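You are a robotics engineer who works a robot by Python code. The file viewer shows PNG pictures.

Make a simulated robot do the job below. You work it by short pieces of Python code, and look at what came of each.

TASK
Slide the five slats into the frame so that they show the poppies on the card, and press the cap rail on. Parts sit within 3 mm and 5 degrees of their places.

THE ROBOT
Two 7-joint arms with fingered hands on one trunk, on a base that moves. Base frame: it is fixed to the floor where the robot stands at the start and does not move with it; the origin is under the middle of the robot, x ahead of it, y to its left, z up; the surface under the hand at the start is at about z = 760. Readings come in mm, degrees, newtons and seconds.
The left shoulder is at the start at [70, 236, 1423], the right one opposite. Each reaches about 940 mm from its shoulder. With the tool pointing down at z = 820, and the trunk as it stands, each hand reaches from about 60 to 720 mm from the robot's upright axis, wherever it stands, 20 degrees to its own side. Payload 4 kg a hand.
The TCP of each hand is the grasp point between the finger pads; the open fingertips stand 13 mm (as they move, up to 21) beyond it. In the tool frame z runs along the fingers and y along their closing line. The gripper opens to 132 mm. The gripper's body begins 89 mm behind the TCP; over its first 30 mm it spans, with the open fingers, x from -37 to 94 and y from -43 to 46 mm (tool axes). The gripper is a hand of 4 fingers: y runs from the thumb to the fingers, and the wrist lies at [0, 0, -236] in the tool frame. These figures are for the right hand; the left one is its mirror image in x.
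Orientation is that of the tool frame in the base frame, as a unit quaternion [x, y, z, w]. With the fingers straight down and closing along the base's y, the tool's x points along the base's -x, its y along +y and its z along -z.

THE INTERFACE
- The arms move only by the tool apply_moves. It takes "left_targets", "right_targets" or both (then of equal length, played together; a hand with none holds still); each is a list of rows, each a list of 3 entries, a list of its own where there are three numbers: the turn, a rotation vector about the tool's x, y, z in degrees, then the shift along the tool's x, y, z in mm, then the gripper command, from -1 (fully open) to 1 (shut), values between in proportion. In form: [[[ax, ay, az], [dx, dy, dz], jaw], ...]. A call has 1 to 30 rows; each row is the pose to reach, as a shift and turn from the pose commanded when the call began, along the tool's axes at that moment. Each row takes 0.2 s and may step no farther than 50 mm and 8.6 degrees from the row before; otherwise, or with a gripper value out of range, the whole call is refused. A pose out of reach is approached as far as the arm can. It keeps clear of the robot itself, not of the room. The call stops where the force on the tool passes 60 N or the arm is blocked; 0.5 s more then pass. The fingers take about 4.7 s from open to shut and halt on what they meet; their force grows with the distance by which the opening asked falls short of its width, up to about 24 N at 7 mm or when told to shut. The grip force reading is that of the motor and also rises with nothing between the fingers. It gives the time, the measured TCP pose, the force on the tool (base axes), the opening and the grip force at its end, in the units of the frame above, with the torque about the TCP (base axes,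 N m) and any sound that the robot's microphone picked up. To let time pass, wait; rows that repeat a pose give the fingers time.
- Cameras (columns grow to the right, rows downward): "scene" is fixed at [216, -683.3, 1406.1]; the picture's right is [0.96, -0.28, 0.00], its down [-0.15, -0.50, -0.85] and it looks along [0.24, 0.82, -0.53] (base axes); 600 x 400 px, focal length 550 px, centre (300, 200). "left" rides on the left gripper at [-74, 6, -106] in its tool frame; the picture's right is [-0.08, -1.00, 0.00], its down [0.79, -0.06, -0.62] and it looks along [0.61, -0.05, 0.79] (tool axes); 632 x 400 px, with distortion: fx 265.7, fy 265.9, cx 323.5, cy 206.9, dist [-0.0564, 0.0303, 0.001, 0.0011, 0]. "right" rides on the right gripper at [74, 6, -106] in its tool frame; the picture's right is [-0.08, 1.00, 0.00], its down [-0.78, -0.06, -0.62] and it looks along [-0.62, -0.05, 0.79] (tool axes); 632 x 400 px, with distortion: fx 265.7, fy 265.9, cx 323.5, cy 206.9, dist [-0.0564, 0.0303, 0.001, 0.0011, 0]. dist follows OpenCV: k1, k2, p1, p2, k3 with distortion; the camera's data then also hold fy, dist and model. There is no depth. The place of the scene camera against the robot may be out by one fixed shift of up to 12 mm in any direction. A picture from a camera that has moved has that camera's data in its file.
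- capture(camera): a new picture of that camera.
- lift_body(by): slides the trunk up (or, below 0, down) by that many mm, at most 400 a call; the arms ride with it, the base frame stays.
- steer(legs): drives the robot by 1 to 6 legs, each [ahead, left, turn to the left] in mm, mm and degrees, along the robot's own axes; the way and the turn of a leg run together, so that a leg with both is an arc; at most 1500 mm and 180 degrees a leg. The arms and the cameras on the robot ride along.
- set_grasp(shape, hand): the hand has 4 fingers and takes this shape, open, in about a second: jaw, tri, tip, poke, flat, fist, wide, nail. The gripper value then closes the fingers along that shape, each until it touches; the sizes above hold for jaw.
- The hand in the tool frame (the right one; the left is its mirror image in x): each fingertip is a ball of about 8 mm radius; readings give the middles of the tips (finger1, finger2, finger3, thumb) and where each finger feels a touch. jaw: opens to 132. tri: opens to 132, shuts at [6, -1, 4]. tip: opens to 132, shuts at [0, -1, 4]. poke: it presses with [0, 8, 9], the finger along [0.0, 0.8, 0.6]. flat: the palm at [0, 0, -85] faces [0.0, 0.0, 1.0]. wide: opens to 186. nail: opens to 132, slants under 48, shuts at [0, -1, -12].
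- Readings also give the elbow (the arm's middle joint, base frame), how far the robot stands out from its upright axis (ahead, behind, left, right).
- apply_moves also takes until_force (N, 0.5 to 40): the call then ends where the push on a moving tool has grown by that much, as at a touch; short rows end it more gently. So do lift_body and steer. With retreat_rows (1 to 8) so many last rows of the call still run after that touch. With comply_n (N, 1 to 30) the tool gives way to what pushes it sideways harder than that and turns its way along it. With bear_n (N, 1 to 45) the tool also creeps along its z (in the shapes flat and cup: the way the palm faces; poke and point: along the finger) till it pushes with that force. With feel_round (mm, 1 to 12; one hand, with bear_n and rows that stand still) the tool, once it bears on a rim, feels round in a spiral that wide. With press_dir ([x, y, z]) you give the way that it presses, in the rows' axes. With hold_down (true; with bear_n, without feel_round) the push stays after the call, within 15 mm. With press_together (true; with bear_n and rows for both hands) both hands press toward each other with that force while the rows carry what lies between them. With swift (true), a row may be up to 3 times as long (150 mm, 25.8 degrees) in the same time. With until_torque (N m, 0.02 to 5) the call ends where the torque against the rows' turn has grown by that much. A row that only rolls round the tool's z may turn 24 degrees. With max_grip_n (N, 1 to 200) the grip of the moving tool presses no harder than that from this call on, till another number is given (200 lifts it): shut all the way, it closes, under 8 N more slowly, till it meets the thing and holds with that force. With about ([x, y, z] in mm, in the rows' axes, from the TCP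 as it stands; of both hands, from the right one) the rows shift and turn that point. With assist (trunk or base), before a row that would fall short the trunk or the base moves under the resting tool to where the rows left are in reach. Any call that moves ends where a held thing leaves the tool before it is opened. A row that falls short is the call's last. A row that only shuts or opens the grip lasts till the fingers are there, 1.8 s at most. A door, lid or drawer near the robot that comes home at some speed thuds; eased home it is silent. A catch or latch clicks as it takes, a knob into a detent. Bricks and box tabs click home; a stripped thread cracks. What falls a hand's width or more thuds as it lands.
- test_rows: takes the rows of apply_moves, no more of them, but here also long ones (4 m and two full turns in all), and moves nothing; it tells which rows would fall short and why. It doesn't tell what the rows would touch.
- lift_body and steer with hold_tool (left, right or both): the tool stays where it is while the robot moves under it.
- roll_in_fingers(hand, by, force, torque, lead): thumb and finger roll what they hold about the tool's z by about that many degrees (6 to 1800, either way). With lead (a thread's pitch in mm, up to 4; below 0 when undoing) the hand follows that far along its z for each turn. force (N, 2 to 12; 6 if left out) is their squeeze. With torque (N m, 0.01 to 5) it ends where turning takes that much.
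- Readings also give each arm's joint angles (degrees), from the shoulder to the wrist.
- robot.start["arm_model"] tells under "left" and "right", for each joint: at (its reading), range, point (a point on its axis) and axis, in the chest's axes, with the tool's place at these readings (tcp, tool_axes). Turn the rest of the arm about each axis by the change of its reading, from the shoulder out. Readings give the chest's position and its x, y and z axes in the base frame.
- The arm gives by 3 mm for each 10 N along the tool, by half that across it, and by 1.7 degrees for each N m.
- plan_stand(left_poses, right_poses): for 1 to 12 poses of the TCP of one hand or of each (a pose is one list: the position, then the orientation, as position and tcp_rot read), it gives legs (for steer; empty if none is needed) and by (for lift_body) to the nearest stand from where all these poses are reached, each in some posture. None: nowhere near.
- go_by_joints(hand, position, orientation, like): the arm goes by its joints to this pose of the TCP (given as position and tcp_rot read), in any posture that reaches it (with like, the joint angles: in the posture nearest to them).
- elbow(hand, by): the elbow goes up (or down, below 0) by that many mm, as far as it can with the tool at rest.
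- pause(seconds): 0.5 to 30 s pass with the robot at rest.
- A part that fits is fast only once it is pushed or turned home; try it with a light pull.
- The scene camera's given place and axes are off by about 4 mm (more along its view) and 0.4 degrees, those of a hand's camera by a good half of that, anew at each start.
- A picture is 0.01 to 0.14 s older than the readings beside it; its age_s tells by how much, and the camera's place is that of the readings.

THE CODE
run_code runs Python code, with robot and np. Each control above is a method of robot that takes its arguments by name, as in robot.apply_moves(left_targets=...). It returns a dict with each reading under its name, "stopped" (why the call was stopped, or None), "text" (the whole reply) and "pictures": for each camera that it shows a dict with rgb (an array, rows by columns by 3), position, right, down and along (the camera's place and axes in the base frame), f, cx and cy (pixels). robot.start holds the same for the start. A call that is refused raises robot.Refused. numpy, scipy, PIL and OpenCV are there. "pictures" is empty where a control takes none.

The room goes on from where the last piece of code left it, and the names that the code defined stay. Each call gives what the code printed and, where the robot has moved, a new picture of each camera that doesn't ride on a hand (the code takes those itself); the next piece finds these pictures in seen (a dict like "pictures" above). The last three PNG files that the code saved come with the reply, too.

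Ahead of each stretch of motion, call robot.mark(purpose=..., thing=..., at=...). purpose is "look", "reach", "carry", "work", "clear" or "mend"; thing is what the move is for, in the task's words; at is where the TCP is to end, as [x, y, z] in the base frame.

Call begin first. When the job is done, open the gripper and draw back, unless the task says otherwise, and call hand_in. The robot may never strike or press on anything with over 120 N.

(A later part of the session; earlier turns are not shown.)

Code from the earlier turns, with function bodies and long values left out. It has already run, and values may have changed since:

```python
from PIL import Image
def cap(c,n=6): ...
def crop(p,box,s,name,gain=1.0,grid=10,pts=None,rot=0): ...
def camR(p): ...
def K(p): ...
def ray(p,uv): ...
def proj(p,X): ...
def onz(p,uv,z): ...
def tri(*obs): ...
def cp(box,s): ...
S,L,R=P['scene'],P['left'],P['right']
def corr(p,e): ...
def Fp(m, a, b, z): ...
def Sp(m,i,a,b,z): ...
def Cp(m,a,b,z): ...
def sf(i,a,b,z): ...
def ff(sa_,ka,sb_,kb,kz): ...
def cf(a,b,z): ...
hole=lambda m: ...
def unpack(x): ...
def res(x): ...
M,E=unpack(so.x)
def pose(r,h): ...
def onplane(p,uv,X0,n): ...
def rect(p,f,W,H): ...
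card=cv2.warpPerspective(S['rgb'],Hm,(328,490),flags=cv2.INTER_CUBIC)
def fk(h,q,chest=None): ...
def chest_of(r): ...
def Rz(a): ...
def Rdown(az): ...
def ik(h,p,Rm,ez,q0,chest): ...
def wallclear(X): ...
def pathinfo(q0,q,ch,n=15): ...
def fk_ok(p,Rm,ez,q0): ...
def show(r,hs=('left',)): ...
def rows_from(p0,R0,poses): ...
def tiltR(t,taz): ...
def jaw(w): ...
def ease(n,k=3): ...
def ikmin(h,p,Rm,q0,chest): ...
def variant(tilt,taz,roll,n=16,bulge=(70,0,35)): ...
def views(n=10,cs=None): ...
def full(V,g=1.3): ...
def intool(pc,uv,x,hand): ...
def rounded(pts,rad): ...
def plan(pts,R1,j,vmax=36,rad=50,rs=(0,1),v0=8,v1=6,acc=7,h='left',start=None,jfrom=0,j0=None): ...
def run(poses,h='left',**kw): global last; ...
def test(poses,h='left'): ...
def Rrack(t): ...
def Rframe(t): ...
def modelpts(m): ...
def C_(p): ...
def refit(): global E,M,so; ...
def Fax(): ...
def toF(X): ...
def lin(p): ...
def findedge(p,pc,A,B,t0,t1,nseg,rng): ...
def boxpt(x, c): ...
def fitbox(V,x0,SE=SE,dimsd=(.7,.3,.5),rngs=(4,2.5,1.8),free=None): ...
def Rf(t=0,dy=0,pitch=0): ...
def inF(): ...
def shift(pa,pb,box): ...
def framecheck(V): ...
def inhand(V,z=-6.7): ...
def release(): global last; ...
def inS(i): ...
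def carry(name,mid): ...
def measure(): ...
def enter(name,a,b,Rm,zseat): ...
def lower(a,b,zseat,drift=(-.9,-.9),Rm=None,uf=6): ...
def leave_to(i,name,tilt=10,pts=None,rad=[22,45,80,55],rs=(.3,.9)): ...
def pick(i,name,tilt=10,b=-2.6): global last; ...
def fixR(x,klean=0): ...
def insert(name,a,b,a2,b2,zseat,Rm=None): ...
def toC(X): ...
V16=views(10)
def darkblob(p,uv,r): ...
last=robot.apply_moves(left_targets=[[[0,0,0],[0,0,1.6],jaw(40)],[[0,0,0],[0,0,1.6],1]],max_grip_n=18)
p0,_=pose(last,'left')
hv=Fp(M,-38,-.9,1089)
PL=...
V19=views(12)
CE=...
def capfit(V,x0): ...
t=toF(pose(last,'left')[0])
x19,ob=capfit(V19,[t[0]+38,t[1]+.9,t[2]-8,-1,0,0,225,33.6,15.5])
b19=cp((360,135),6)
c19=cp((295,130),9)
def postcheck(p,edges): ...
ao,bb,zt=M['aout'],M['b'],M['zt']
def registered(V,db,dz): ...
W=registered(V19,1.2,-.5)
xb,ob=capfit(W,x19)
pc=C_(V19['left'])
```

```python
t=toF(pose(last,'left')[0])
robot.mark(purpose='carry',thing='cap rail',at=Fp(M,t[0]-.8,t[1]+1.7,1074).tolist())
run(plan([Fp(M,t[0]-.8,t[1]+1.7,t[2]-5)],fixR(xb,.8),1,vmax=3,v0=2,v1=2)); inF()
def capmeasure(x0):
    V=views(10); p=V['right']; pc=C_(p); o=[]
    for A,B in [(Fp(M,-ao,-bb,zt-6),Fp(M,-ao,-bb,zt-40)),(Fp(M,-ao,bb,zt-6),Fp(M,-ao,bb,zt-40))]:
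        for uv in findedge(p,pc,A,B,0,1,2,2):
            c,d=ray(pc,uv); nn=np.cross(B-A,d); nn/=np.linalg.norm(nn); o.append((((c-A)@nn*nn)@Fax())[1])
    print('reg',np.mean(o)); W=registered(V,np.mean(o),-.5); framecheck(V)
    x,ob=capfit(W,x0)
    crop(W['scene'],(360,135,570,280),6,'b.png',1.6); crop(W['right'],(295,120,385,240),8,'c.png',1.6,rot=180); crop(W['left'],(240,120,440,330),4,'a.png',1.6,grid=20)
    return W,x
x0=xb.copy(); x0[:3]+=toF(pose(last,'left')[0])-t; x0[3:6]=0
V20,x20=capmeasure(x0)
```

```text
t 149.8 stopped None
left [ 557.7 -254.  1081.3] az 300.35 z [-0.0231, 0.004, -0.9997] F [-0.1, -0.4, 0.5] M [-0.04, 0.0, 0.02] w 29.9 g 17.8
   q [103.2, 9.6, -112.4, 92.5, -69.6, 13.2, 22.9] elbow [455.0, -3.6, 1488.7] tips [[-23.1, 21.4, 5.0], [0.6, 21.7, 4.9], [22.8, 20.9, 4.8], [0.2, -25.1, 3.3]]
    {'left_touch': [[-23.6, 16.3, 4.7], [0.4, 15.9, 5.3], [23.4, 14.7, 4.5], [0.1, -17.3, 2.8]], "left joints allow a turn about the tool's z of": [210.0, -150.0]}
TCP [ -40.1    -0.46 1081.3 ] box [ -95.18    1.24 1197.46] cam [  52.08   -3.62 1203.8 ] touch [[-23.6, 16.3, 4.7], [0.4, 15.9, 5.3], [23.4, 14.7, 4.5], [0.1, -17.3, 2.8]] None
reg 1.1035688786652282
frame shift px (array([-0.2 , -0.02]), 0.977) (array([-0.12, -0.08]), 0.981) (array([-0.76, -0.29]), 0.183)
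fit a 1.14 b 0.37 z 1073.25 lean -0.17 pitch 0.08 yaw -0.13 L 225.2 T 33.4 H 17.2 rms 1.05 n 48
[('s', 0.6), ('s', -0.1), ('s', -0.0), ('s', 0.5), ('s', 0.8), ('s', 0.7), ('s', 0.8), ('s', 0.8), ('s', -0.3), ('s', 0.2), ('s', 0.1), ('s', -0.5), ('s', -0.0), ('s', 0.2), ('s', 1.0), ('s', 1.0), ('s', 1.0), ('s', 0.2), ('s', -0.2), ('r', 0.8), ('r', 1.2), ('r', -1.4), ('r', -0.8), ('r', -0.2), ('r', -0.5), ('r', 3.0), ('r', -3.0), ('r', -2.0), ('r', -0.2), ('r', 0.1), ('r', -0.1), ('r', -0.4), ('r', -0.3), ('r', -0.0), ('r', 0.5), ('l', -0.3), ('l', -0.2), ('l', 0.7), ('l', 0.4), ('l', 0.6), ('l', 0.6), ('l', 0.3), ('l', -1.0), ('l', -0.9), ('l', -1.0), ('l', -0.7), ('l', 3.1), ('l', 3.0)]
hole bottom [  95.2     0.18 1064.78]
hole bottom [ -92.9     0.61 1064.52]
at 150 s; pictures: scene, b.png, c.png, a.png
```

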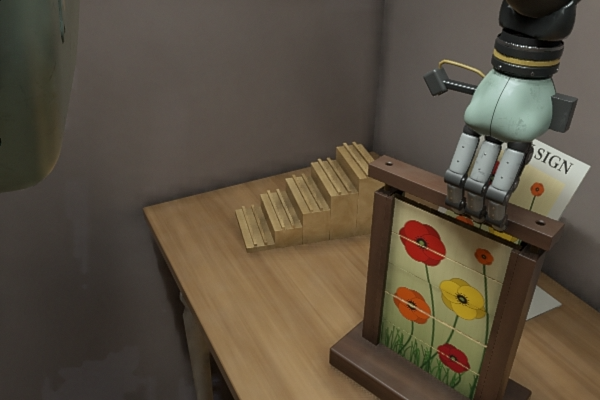

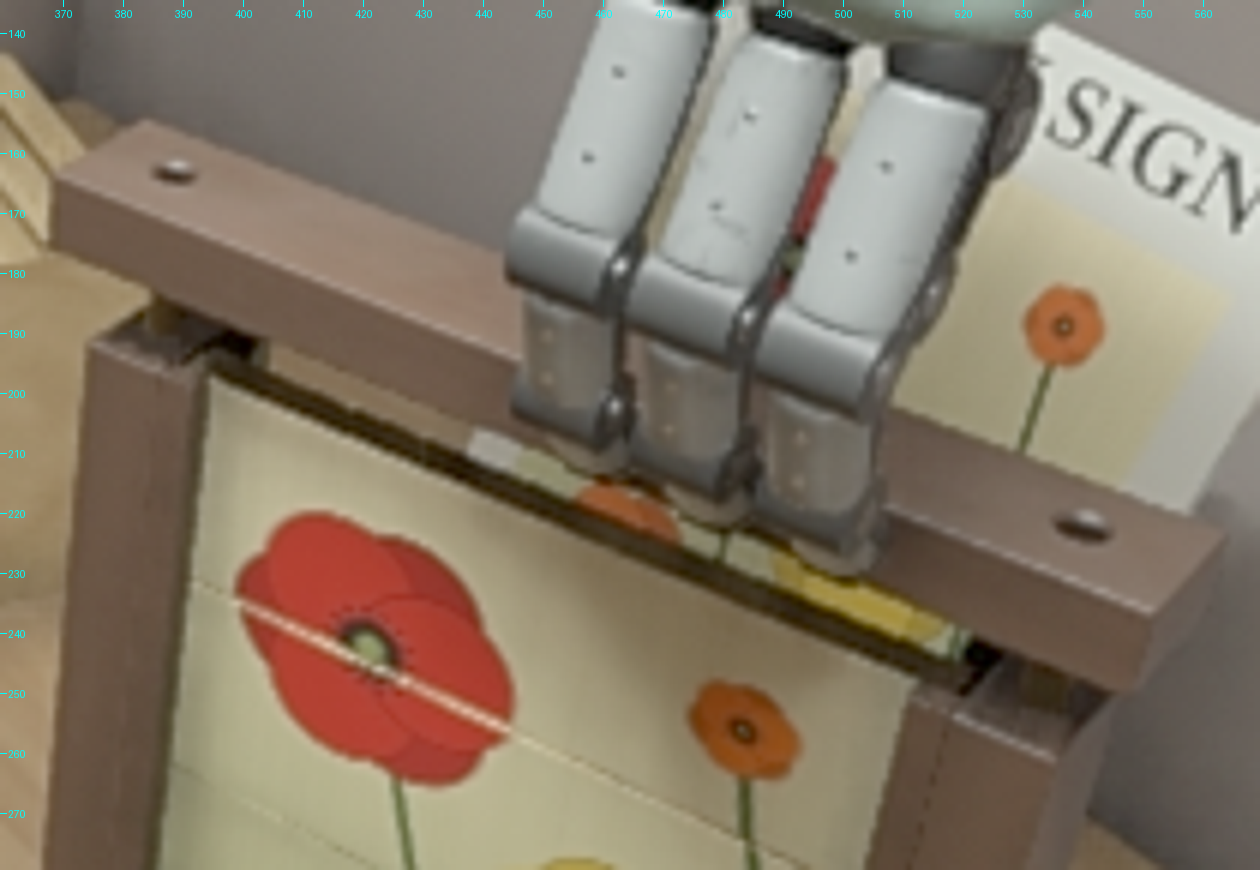

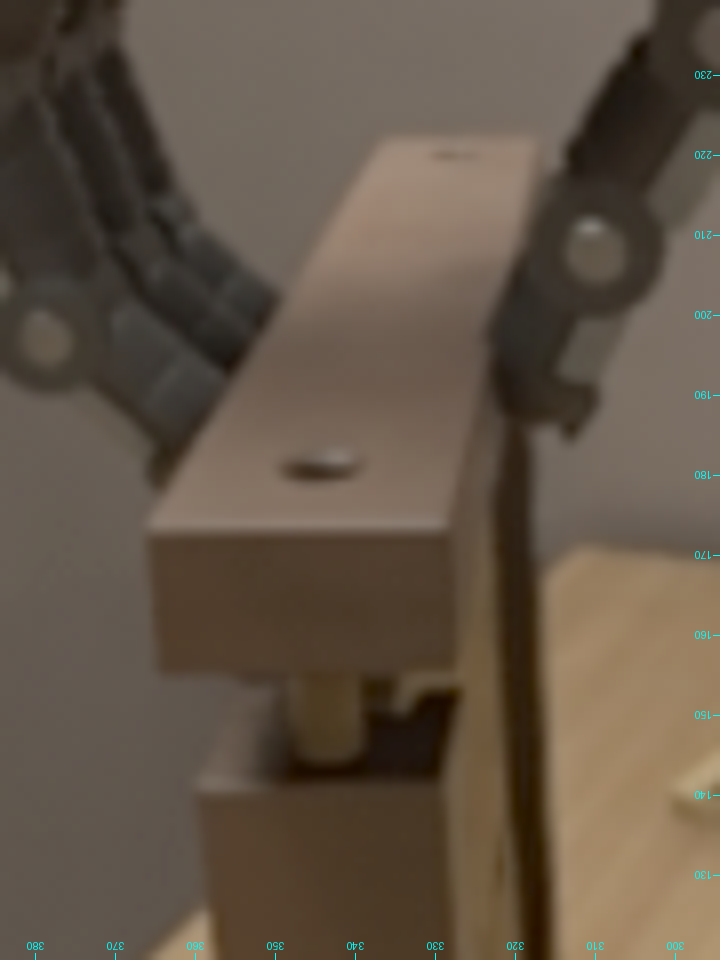

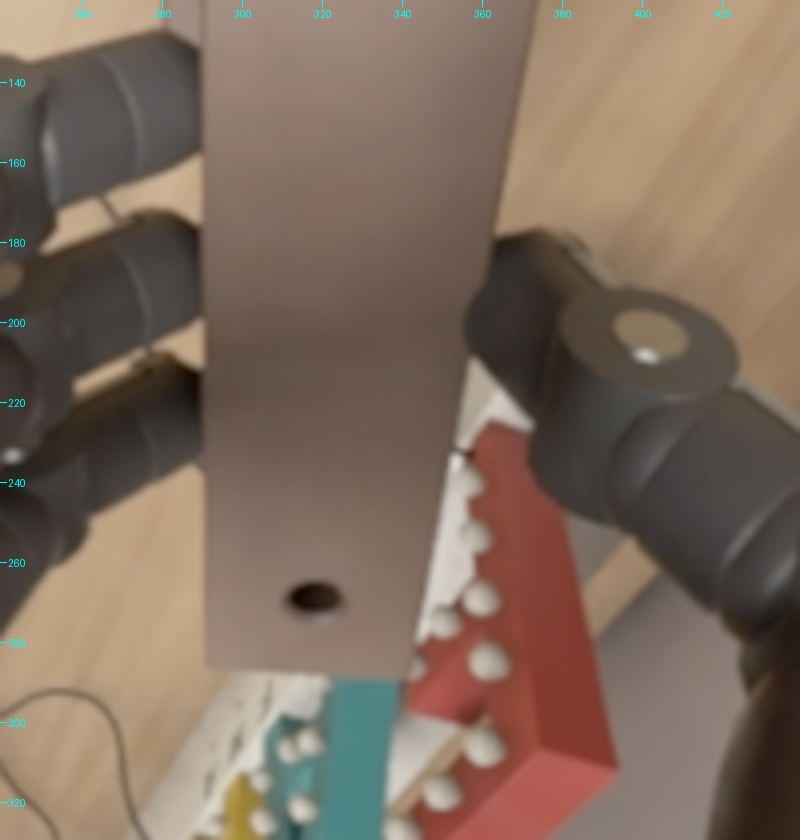

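```python
hp,hR=pose(last,'left'); t=toF(hp)
PL=[(Fp(M,t[0]-.9,t[1]-.2,t[2]-dz),hR,1) for dz in np.arange(1,20,1.2)]
run(PL,until_force=8); inF()
x0=x20.copy(); x0[:3]+=toF(pose(last,'left')[0])-t
V21,x21=capmeasure(x0)
```

```text
t 153.4 stopped None
left [ 557.2 -254.8 1065.6] az 300.41 z [-0.0186, 0.0037, -0.9998] F [1.5, -1.4, 1.8] M [-0.03, -0.05, 0.0] w 29.9 g 18.1
   q [101.4, 9.1, -113.2, 91.7, -68.6, 11.5, 22.7] elbow [458.6, -5.7, 1477.7] tips [[-23.1, 21.4, 5.0], [0.6, 21.7, 4.9], [22.8, 20.9, 4.8], [0.2, -25.1, 3.3]]
    {'left_touch': [[-22.7, 16.5, 4.7], [-0.7, 15.8, 5.1], [23.3, 14.6, 4.1], [0.3, -17.8, 3.4]], "left joints allow a turn about the tool's z of": [210.0, -150.0], 'heard': 'snap'}
TCP [ -40.54   -1.3  1065.6 ] box [ -95.32    0.02 1181.91] cam [  51.95   -5.01 1187.85] touch [[-22.7, 16.5, 4.7], [-0.7, 15.8, 5.1], [23.3, 14.6, 4.1], [0.3, -17.8, 3.4]] None
reg 1.283942815196642
frame shift px (array([-0.2,  0. ]), 0.977) (array([-0.1, -0.1]), 0.975) (array([7.28, 5.68]), 0.841)
fit a 0.25 b -0.77 z 1057.13 lean -1.27 pitch 0.13 yaw -0.00 L 225.4 T 33.3 H 16.5 rms 0.92 n 48
[('s', 0.4), ('s', -0.5), ('s', 0.4), ('s', 0.4), ('s', 0.2), ('s', 0.4), ('s', 0.3), ('s', 0.6), ('s', 1.2), ('s', -0.9), ('s', -1.3), ('s', -1.8), ('s', 0.3), ('s', 0.0), ('s', 0.4), ('s', 0.5), ('s', 0.6), ('s', -0.2), ('s', 0.0), ('r', 1.5), ('r', 1.3), ('r', -0.3), ('r', -1.1), ('r', -0.3), ('r', 0.6), ('r', 1.1), ('r', -2.7), ('r', -0.8), ('r', -0.6), ('r', -0.1), ('r', -0.5), ('r', -0.5), ('r', -1.5), ('r', -0.9), ('r', -0.3), ('l', 0.5), ('l', 0.6), ('l', 1.5), ('l', 1.3), ('l', 1.5), ('l', 1.4), ('l', 1.6), ('l', 0.3), ('l', 0.4), ('l', 0.4), ('l', 0.5), ('l', 1.3), ('l', 1.2)]
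hole bottom [  94.31   -0.59 1049.09]
hole bottom [ -93.78   -0.57 1048.68]
at 153 s; pictures: scene, b.png, c.png, a.png
```

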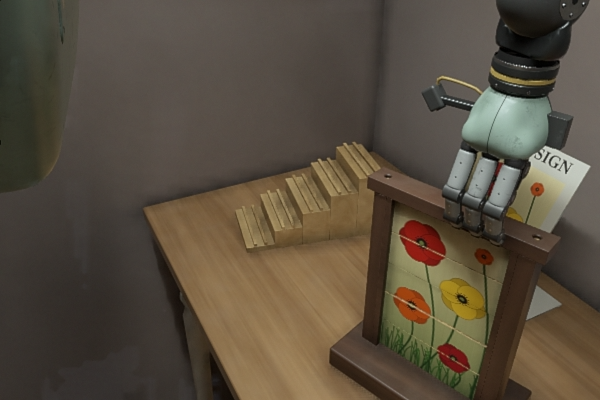

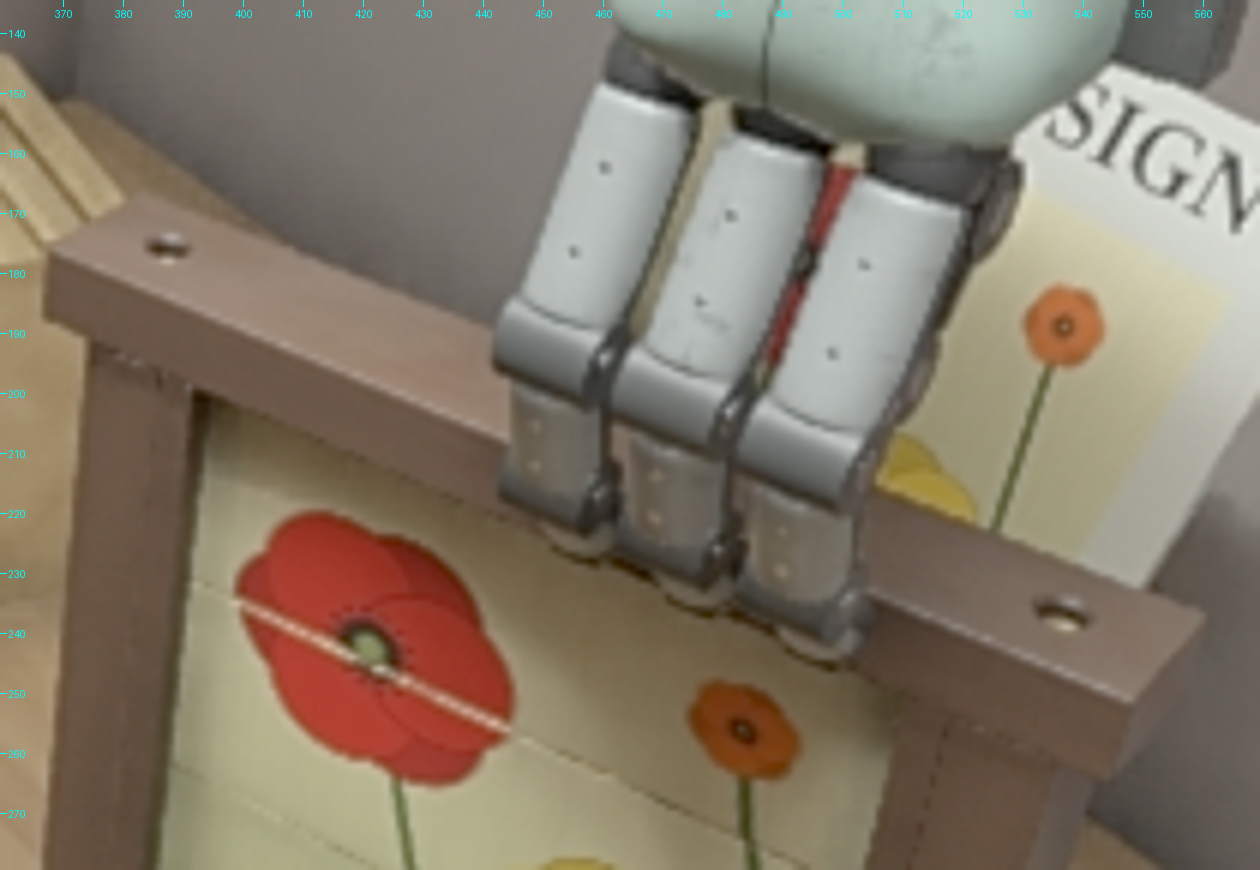

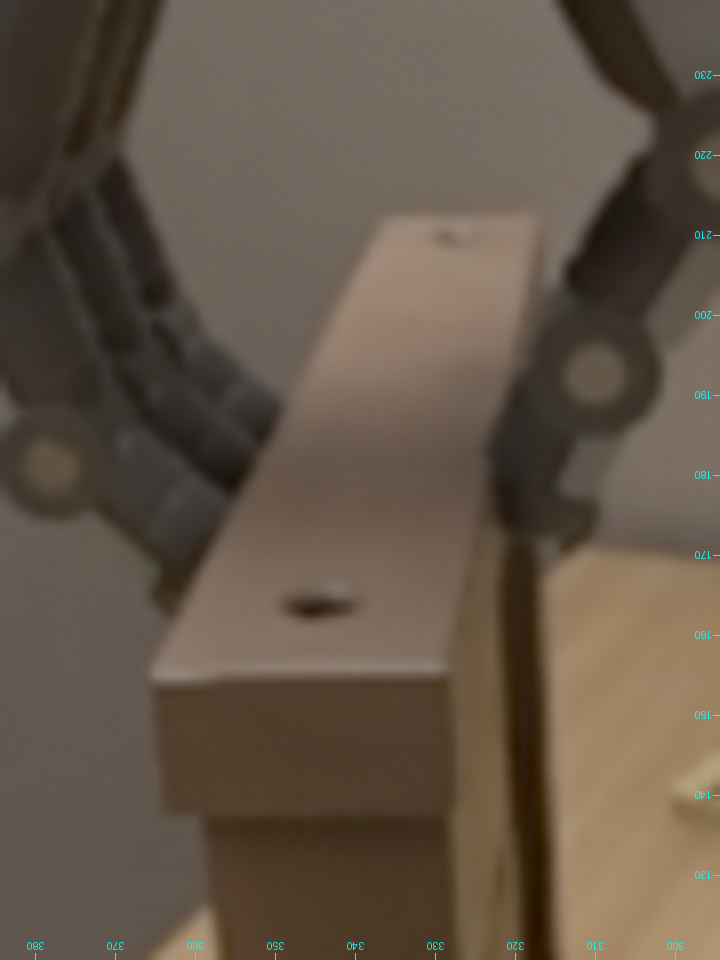

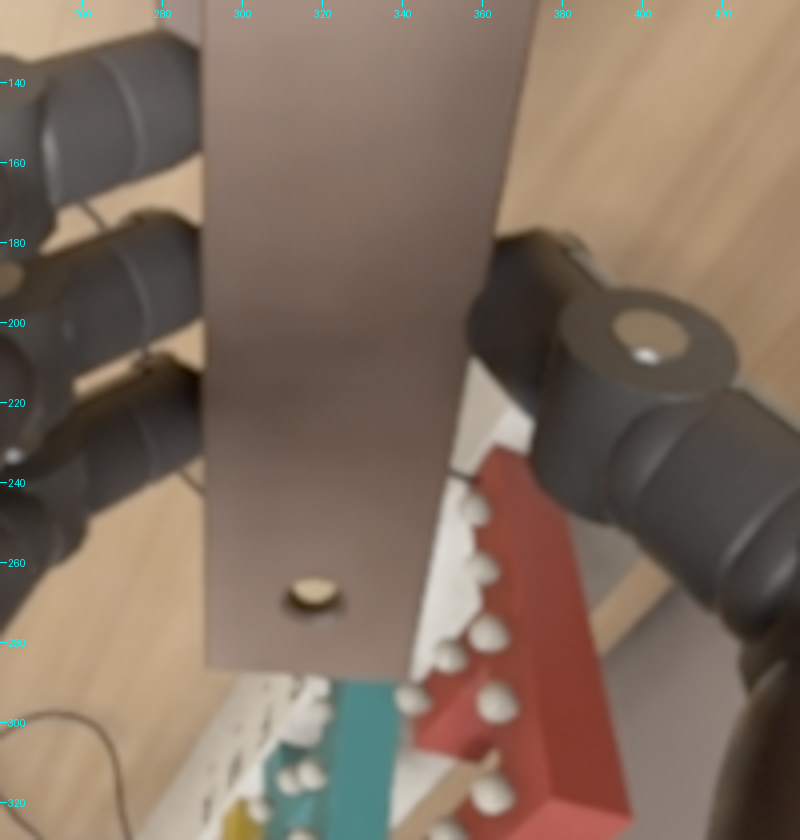

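```python
hp,hR=pose(last,'left'); t=toF(hp)
robot.mark(purpose='work',thing='cap rail',at=(hp-[0,0,3]).tolist())
PL=[(Fp(M,t[0]-.2,t[1],t[2]-dz),hR,1) for dz in np.arange(1,10.1,1.)]
run(PL,until_force=16); inF()
x0=x21.copy(); x0[2]-=2
V22,x22=capmeasure(x0)
```

```text
t 155.7 stopped stopped in row 9 (left hand): the force on the tool changed by as much as was asked; the commanded pose now lies on the row's line, as far along as the tool got
left [ 557.7 -255.2 1064.8] az 300.40 z [-0.0223, 0.0013, -0.9998] F [0.1, -1.8, 2.2] M [-0.07, -0.02, 0.0] w 30.7 g 17.7
   q [101.2, 9.1, -113.2, 91.2, -68.6, 11.7, 22.3] elbow [457.8, -5.0, 1474.3] tips [[-23.1, 21.4, 5.0], [0.6, 21.7, 4.9], [22.8, 20.9, 4.8], [0.2, -25.1, 3.3]]
    {'left_touch': [[-23.4, 15.9, 4.4], [-0.3, 16.2, 5.7], [22.2, 16.3, 3.4], [-0.2, -17.9, 2.5]], "left joints allow a turn about the tool's z of": [210.0, -150.0], 'stopped in row 9 (left hand)': "the force on the tool changed by as much as was asked; the commanded pose now lies on the row's line, as far along as the tool got"}
TCP [ -41.13   -1.07 1064.8 ] box [ -95.89    0.76 1181.11] cam [  51.38   -4.24 1187.05] touch [[-23.4, 15.9, 4.4], [-0.3, 16.2, 5.7], [22.2, 16.3, 3.4], [-0.2, -17.9, 2.5]] None
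reg 0.9652420653803145
frame shift px (array([-0.19, -0.01]), 0.977) (array([-0.09, -0.1 ]), 0.973) (array([7.29, 6.31]), 0.836)
fit a -0.12 b -0.60 z 1056.31 lean -1.36 pitch 0.00 yaw -0.10 L 225.2 T 33.2 H 16.4 rms 0.85 n 48
[('s', 0.6), ('s', -0.6), ('s', 0.6), ('s', 0.6), ('s', 0.3), ('s', 0.4), ('s', 0.7), ('s', 0.5), ('s', 1.9), ('s', -0.8), ('s', -1.7), ('s', -1.2), ('s', 0.4), ('s', 0.3), ('s', 0.5), ('s', 1.0), ('s', 0.9), ('s', -0.1), ('s', 0.4), ('r', 0.0), ('r', 0.6), ('r', -2.4), ('r', -1.4), ('r', -0.4), ('r', 0.7), ('r', 0.9), ('r', -2.6), ('r', -1.0), ('r', 0.3), ('r', 0.4), ('r', -0.2), ('r', -0.3), ('r', -1.0), ('r', 0.1), ('r', 0.8), ('l', -1.0), ('l', -0.9), ('l', 0.2), ('l', 0.0), ('l', 0.4), ('l', 0.6), ('l', 0.4), ('l', -0.7), ('l', -0.7), ('l', -0.4), ('l', -0.3), ('l', 0.3), ('l', 0.1)]
hole bottom [  93.93   -0.57 1048.11]
hole bottom [ -94.17   -0.24 1048.12]
at 156 s; pictures: scene, b.png, c.png, a.png
```

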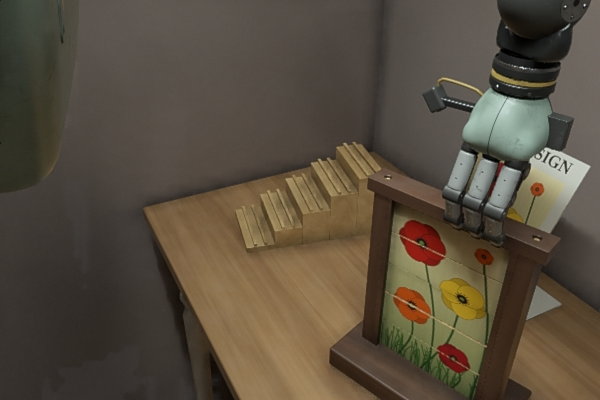

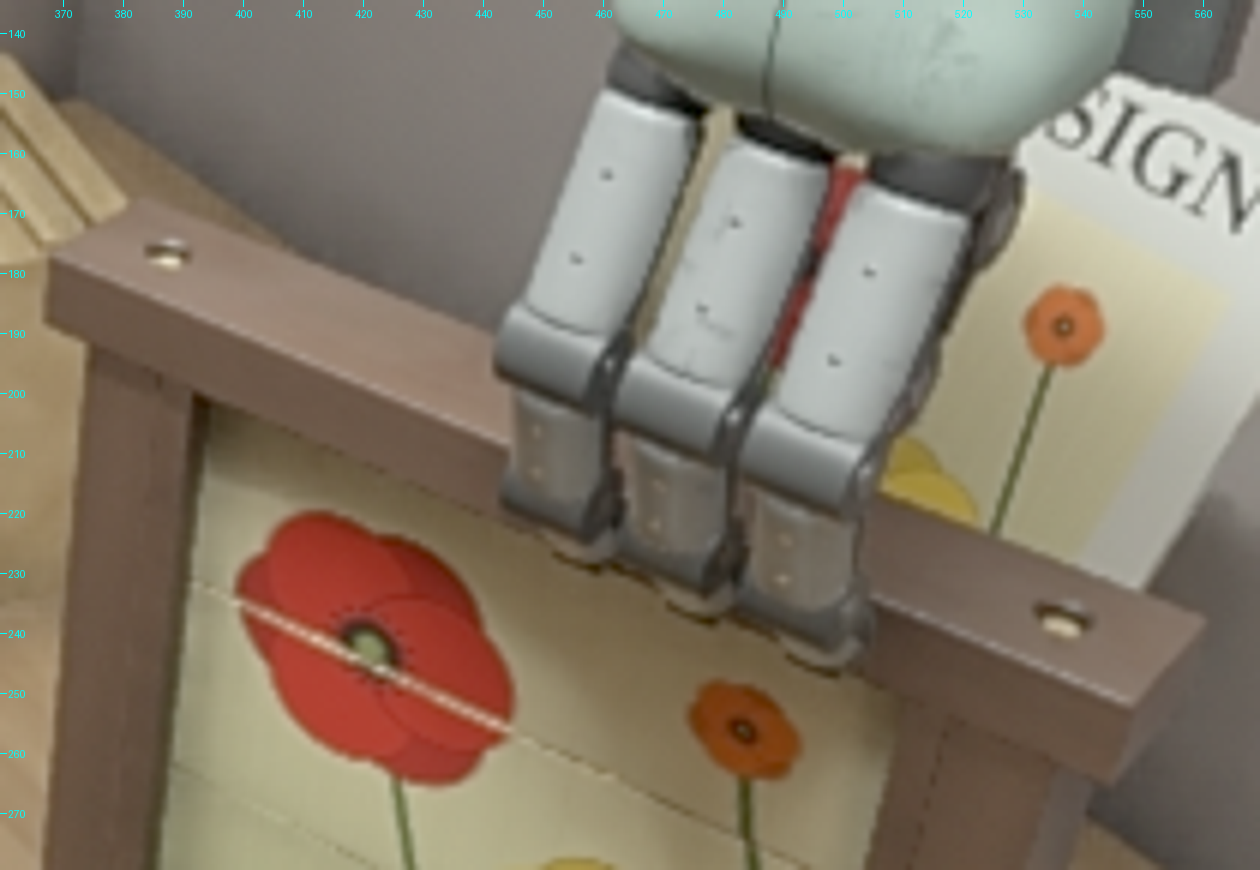

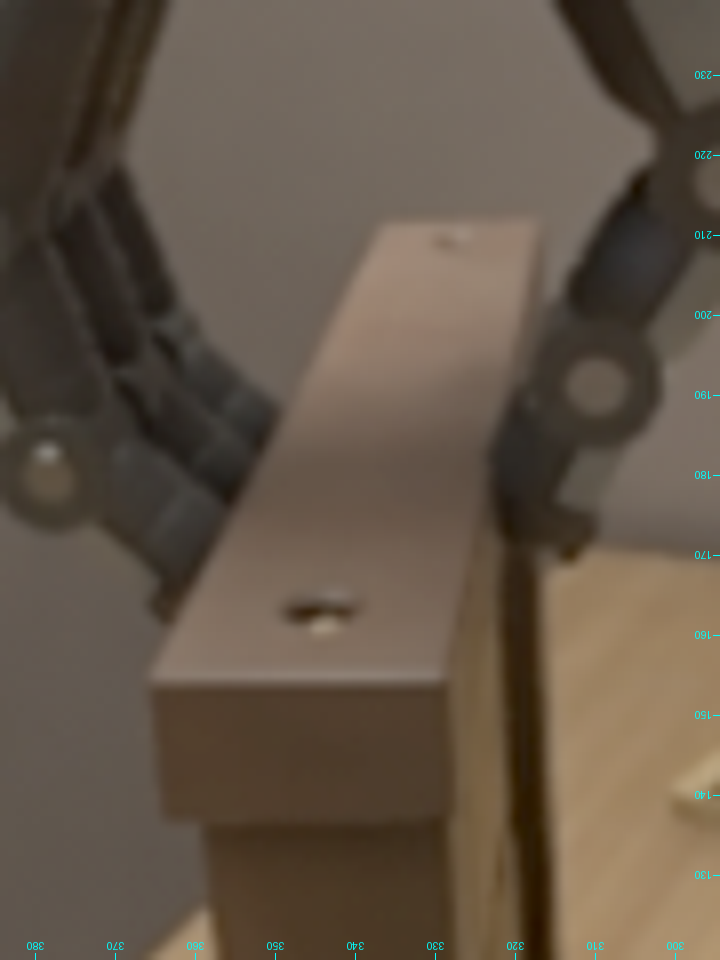

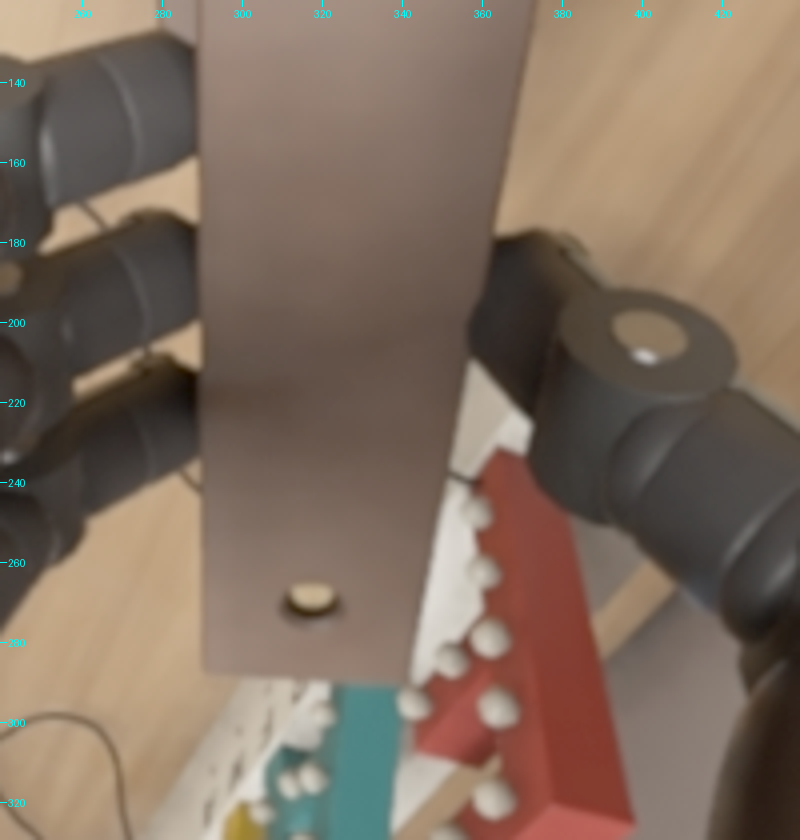

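```python
for nm,V,x in [('hover',V20,x20),('snap',V21,x21),('pressed',V22,x22)]:
    p=V['right'];pc=C_(p); X0=boxpt(x,(-1,0,0)); o=[]
    for sz,t0,t1 in [(1,.1,.9),(-1,.03,.12),(-1,.2,.4),(-1,.75,.9)]:
        o.append(np.array([toF(onplane(pc,uv,X0,Fax()[:,0]))[2] for uv in findedge(p,pc,boxpt(x,(-1,-1,sz)),boxpt(x,(-1,1,sz)),t0,t1,3 if sz==1 else 1,2.5)]))
    print(nm,'right cam end face z',o)
    p=V['scene'];pc=C_(p); X0=boxpt(x,(0,-1,0))
    for sz in(1,-1): print('   scene front face',sz,np.array([toF(onplane(pc,uv,X0,Fax()[:,1]))[2] for t0,t1 in[(.01,.04),(.06,.14),(.2,.3),(.3,.4),(.81,.84),(.87,.94),(.97,.995)] for uv in findedge(p,pc,boxpt(x,(1,-1,sz)),boxpt(x,(-1,-1,sz)),t0,t1,1,2)]))
p=V16['scene'];pc=C_(p)
for s in(1,-1): print('post top',[toF(onplane(pc,uv,Fp(M,0,k*bb,0),Fax()[:,1]))[2].round(2) for k in(-1,1) for uv in findedge(p,pc,Fp(M,s*86,k*bb,zt),Fp(M,s*101,k*bb,zt),0,1,2,2)])
crop(V22['scene'],(360,160,415,210),16,'a.png',1.8,pts=proj(pc,[Fp(M,a,-bb,zt) for a in(76.4,102.7)])); crop(V22['scene'],(500,225,565,280),15,'b.png',1.8,pts=proj(pc,[Fp(M,-a,-bb,zt) for a in(76.4,102.7)]))
```

```text
hover right cam end face z [array([1082.1 , 1081.95, 1081.78]), array([1064.7]), array([1063.65]), array([1064.94])]
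   scene front face 1 [1081.63 1081.62 1081.58 1081.45 1081.52 1081.48 1081.45]
   scene front face -1 [1064.62 1064.73 1064.73 1064.54 1064.78 1064.93 1065.08]
snap right cam end face z [array([1065.04, 1065.47, 1065.41]), array([1048.19]), array([1048.14]), array([1048.17])]
   scene front face 1 [1065.16 1065.08 1064.94 1064.83 1064.54 1064.51 1064.49]
   scene front face -1 [1048.46 1049.33 1048.85 1049.11 1049.05 1049.49 1048.62]
pressed right cam end face z [array([1065.07, 1064.95, 1064.85]), array([1047.7]), array([1047.64]), array([1047.98])]
   scene front face 1 [1063.84 1063.87 1063.79 1063.73 1063.75 1063.73 1063.78]
   scene front face -1 [1047.01 1048.14 1047.72 1048.18 1046.47 1048.31 1047.87]
post top [np.float64(1045.27), np.float64(1045.24), np.float64(1046.17), np.float64(1046.32)]
post top [np.float64(1045.3), np.float64(1045.3), np.float64(1045.94), np.float64(1046.18)]
at 156 s; pictures: a.png, b.png
```

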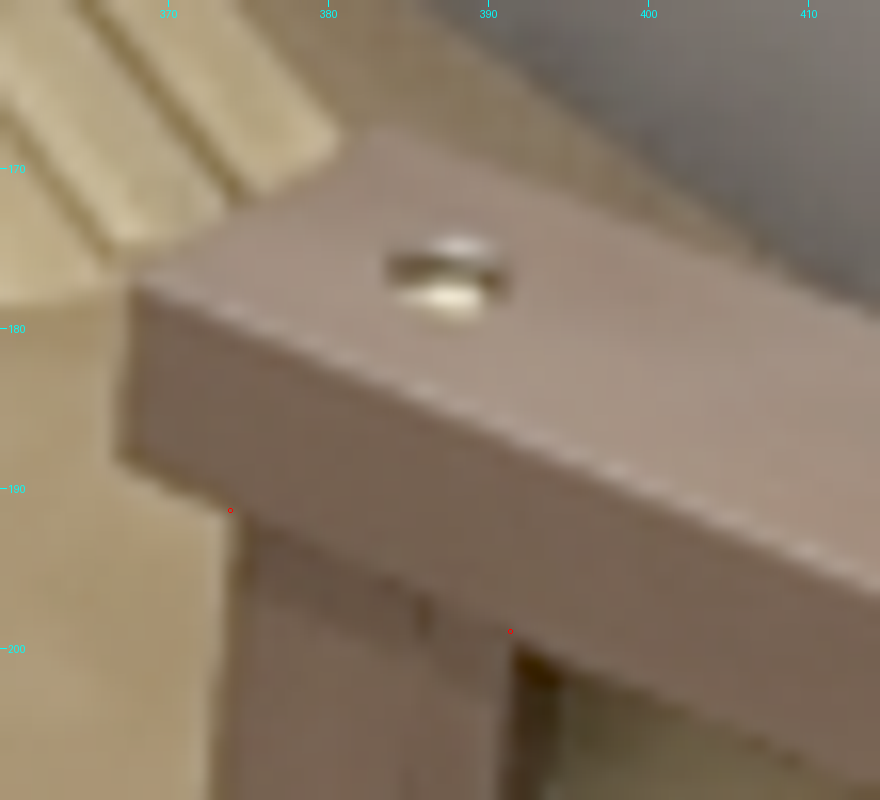

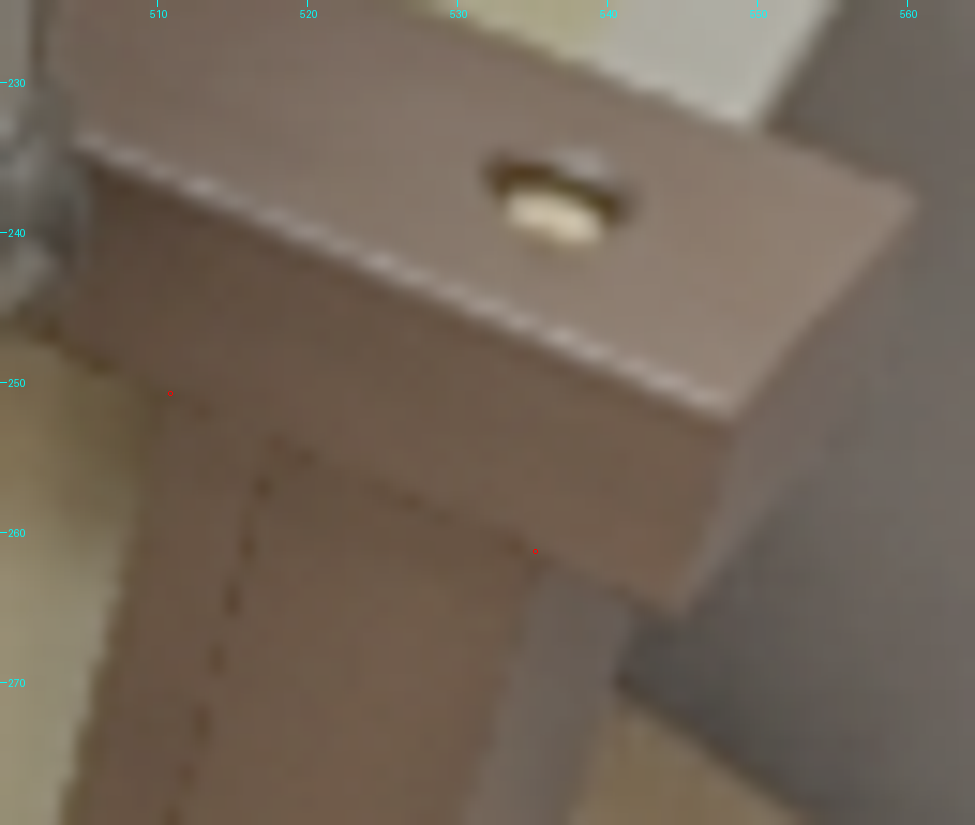

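```python
hp,hR=pose(last,'left'); t=toF(hp)
robot.mark(purpose='work',thing='cap rail',at=(hp-[0,0,1]).tolist())
PL=[(Fp(M,t[0]-.2,t[1],t[2]-dz),hR,1) for dz in [1.5,3.5,5.5,7,8.5,9.5,9.5,9.5]]
run(PL,max_grip_n=24); inF()
V23,x23=capmeasure(x22)
for box in [(366,165,410,186),(515,228,560,255)]: print(shift(V22['scene'],V23['scene'],box))
```

```text
t 157.3 stopped None
left [ 558.1 -253.3 1063.9] az 300.56 z [-0.0198, -0.0025, -0.9998] F [-2.3, 1.7, 23.0] M [-0.02, 0.07, 0.0] w 31.6 g 24.5
   q [100.7, 9.0, -113.2, 90.5, -68.4, 11.5, 21.9] elbow [457.6, -4.9, 1475.2] tips [[-24.1, 21.5, 4.3], [0.6, 21.7, 4.9], [22.8, 20.9, 4.8], [0.6, -23.9, 1.8]]
    {'left_mean force': [-2.36, 1.75, 23.17], 'left_touch': [[-23.0, 15.9, 3.7], [-0.2, 16.2, 5.5], [23.1, 16.0, 5.0], [0.2, -18.1, 1.9]], 'right_mean force': [0.08, 0.19, 0.41], "left joints allow a turn about the tool's z of": [210.0, -150.0]}
TCP [ -39.71    0.24 1063.9 ] box [ -93.94    2.2  1180.45] cam [  53.34   -3.21 1185.73] touch [[-23.0, 15.9, 3.7], [-0.2, 16.2, 5.5], [23.1, 16.0, 5.0], [0.2, -18.1, 1.9]] None
reg -0.04806915207704769
frame shift px (array([-0.2 , -0.01]), 0.976) (array([-0.08, -0.12]), 0.974) (array([7.27, 6.37]), 0.837)
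fit a -0.35 b -0.72 z 1056.44 lean -1.30 pitch 0.09 yaw -0.25 L 225.0 T 33.3 H 16.4 rms 1.17 n 48
[('s', 0.5), ('s', -0.1), ('s', 0.3), ('s', 0.8), ('s', 0.5), ('s', 0.7), ('s', 1.0), ('s', 0.8), ('s', 1.3), ('s', -0.7), ('s', -1.3), ('s', -0.6), ('s', 0.4), ('s', 0.3), ('s', 0.6), ('s', 1.3), ('s', 1.3), ('s', -0.5), ('s', 0.1), ('r', -0.2), ('r', -0.2), ('r', -1.0), ('r', -0.4), ('r', -1.0), ('r', 0.5), ('r', 0.6), ('r', -5.4), ('r', -3.7), ('r', 0.1), ('r', 0.5), ('r', 0.3), ('r', -0.2), ('r', -0.5), ('r', 0.2), ('r', 1.2), ('l', -0.7), ('l', -0.8), ('l', -0.8), ('l', -0.8), ('l', -0.4), ('l', -0.1), ('l', -0.7), ('l', -1.7), ('l', -1.6), ('l', -1.0), ('l', -0.8), ('l', 1.1), ('l', 0.7)]
hole bottom [  93.71   -0.95 1048.37]
hole bottom [ -94.39   -0.13 1048.09]
(array([ 0.01, -0.03]), 0.997)
(array([-0.03,  0.04]), 0.997)
at 157 s; pictures: scene, b.png, c.png, a.png
```

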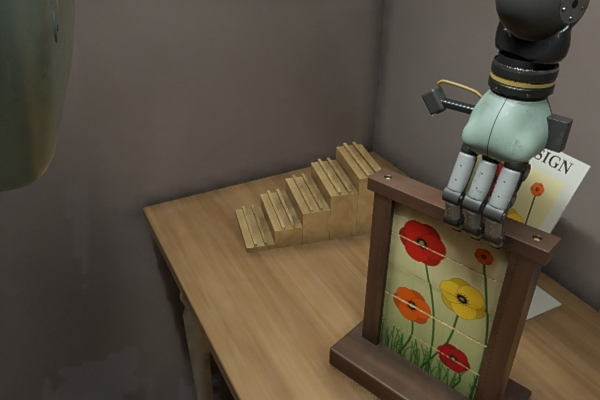

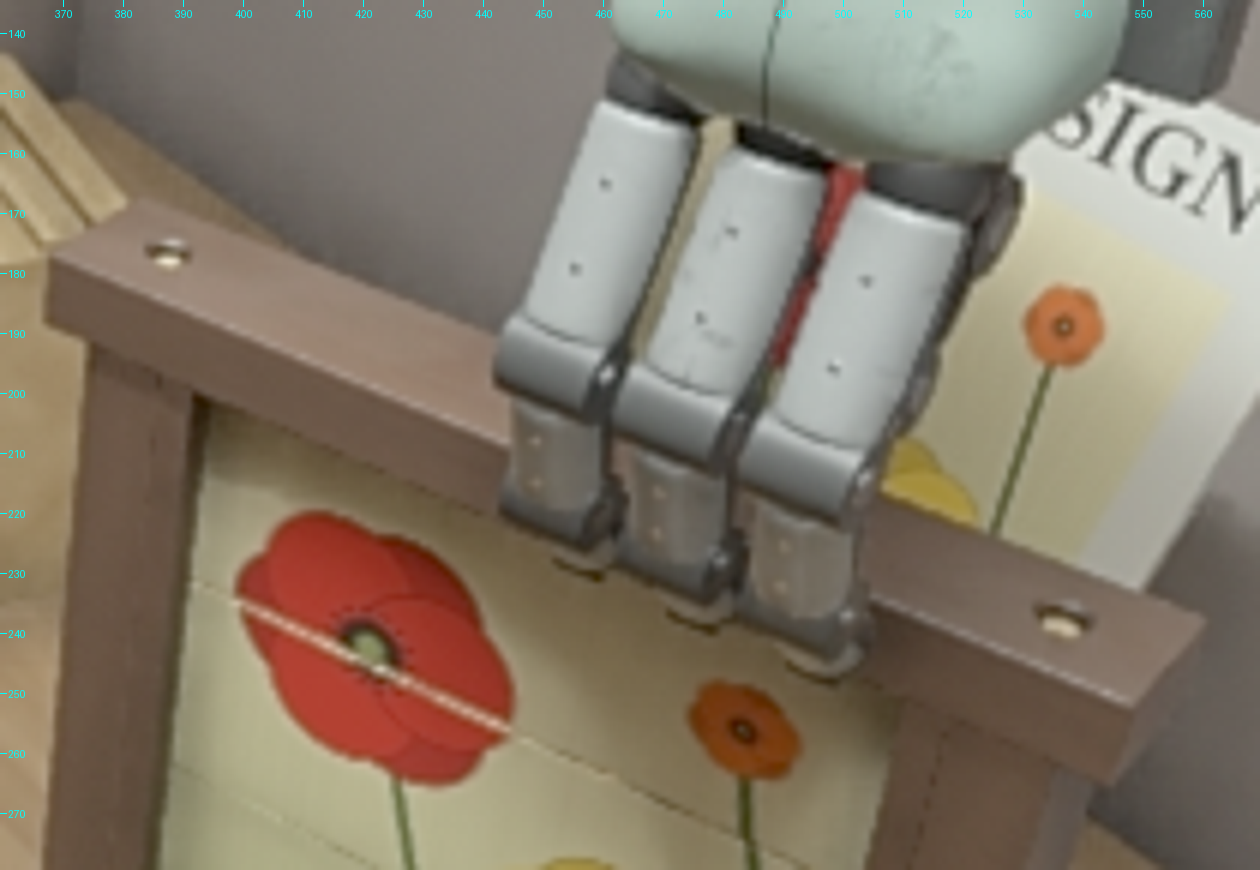

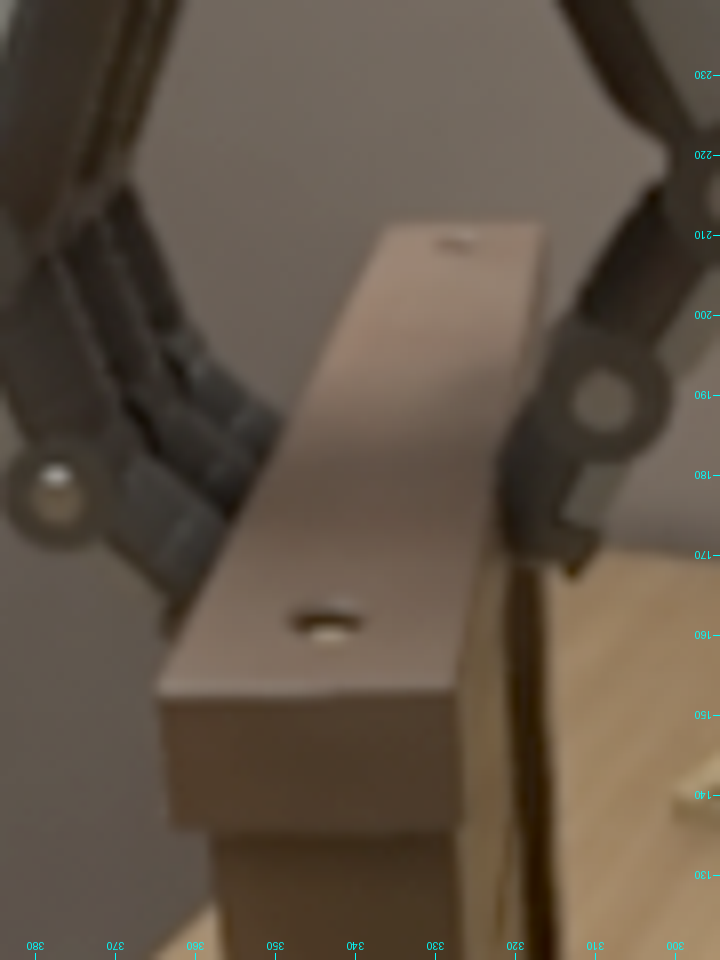

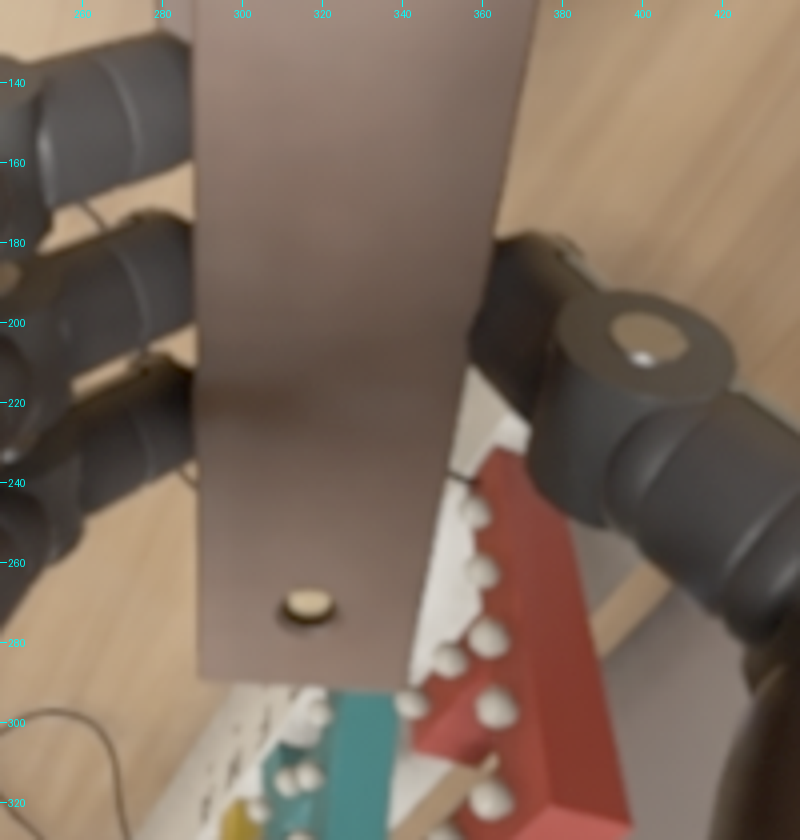

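```python
hp,hR=pose(last,'left')
robot.mark(purpose='work',thing='cap rail',at=(hp+[0,0,1.5]).tolist())
run([(hp+[0,0,dz],hR,1) for dz in [4,8,10.5,12,13,13,13]]); inF()
V24=views(6,['scene']); framecheck(V24)
for box in [(366,165,410,186),(515,228,560,255)]: print(shift(V22['scene'],V24['scene'],box))
```

```text
t 158.8 stopped None
left [ 558.7 -254.6 1064.4] az 300.40 z [-0.026, -0.0012, -0.9997] F [-0.6, 0.4, -7.0] M [-0.05, 0.03, 0.0] w 30.5 g 23.6
   q [101.0, 9.3, -112.9, 91.4, -68.8, 11.4, 22.3] elbow [457.5, -2.6, 1474.4] tips [[-23.1, 22.0, 5.1], [-0.9, 22.0, 4.8], [22.8, 20.9, 4.8], [1.0, -24.1, 2.8]]
    {'left_mean force': [-0.85, 0.16, -6.24], 'left_touch': [[-23.3, 16.1, 5.6], [-0.8, 15.3, 5.4], [23.3, 15.9, 4.9], [0.3, -17.6, 2.9]], 'right_mean force': [-0.05, 0.28, 0.24], "left joints allow a turn about the tool's z of": [210.0, -150.0]}
TCP [ -41.13    0.09 1064.4 ] box [ -95.86    2.45 1180.71] cam [  51.41   -2.53 1186.64] touch [[-23.3, 16.1, 5.6], [-0.8, 15.3, 5.4], [23.3, 15.9, 4.9], [0.3, -17.6, 2.9]] None
frame shift px (array([-0.2 , -0.02]), 0.976) (array([-0.09, -0.11]), 0.973) (array([7.22, 6.27]), 0.838)
(array([-0.02,  0.02]), 0.998)
(array([ 0.05, -0.05]), 0.994)
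at 159 s; pictures: scene
```

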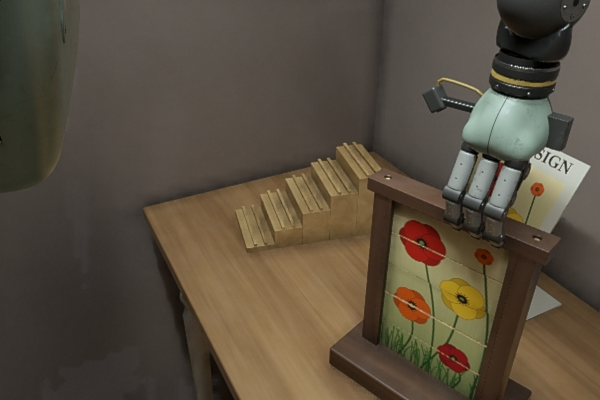

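```python
hp,hR=pose(last,'left'); end=np.array([540,40,1135.])
robot.mark(purpose='clear',thing='cap rail',at=end.tolist())
last=robot.apply_moves(left_targets=[[[0,0,0],[0,0,2.5],1],[[0,0,0],[0,0,2.5],jaw(52)]]); print(last['left_gripper_width'],last.get('heard'),last['stopped'])
hp,hR=pose(last,'left')
PL=plan([hp+[0,0,70],end],hR,-1,rad=45,v0=7,vmax=32)
if test(PL): run(PL)
VF=views(8,['scene','right']); framecheck(VF)
for box in [(366,165,410,186),(515,228,560,255)]: print('cap',shift(V22['scene'],VF['scene'],box))
print('card',shift(S,VF['scene'],(490,120,585,175)),'rack',shift(S,VF['scene'],(275,232,345,250)))
pc=C_(VF['scene'])
face=rect(pc,lambda i,j:Fp(M,82-i/2,-6,M['zb']+250-j*250/490),328,490)
Image.fromarray(np.hstack([face,card])).resize((1312,980)).save('a.png')
crop(VF['scene'],(310,105,600,400),4,'b.png',1.3); crop(VF['right'],(200,0,460,260),4,'c.png',1.4,rot=180,grid=0)
```

```text
51.5 None None
15 every row is in reach
t 164.3 stopped None
left [ 539.2   40.1 1134.9] az 300.40 z [-0.0243, -0.0022, -0.9997] F [-0.2, -0.4, 0.8] M [0.0, -0.01, -0.02] w 132.0 g 0.0
   q [119.4, 50.8, -125.1, 109.9, -73.7, 14.0, -4.3] elbow [331.2, 221.7, 1520.1] tips [[-22.9, 73.9, 5.1], [0.4, 74.5, 5.5], [23.1, 74.2, 4.3], [0.2, -76.0, 4.1]]
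    {"left joints allow a turn about the tool's z of": [170.0, -180.0]}
frame shift px (array([-0.14,  0.05]), 0.977) (array([ 0.04, -0.07]), 0.96) (array([7.26, 6.16]), 0.865)
cap (array([-0.1 , -0.03]), 0.954)
cap (array([-0.1,  0. ]), 0.944)
card (array([-0.03,  0.02]), 0.994) rack (array([0.27, 0.44]), 0.908)
at 164 s; pictures: scene, a.png, b.png, c.png
```

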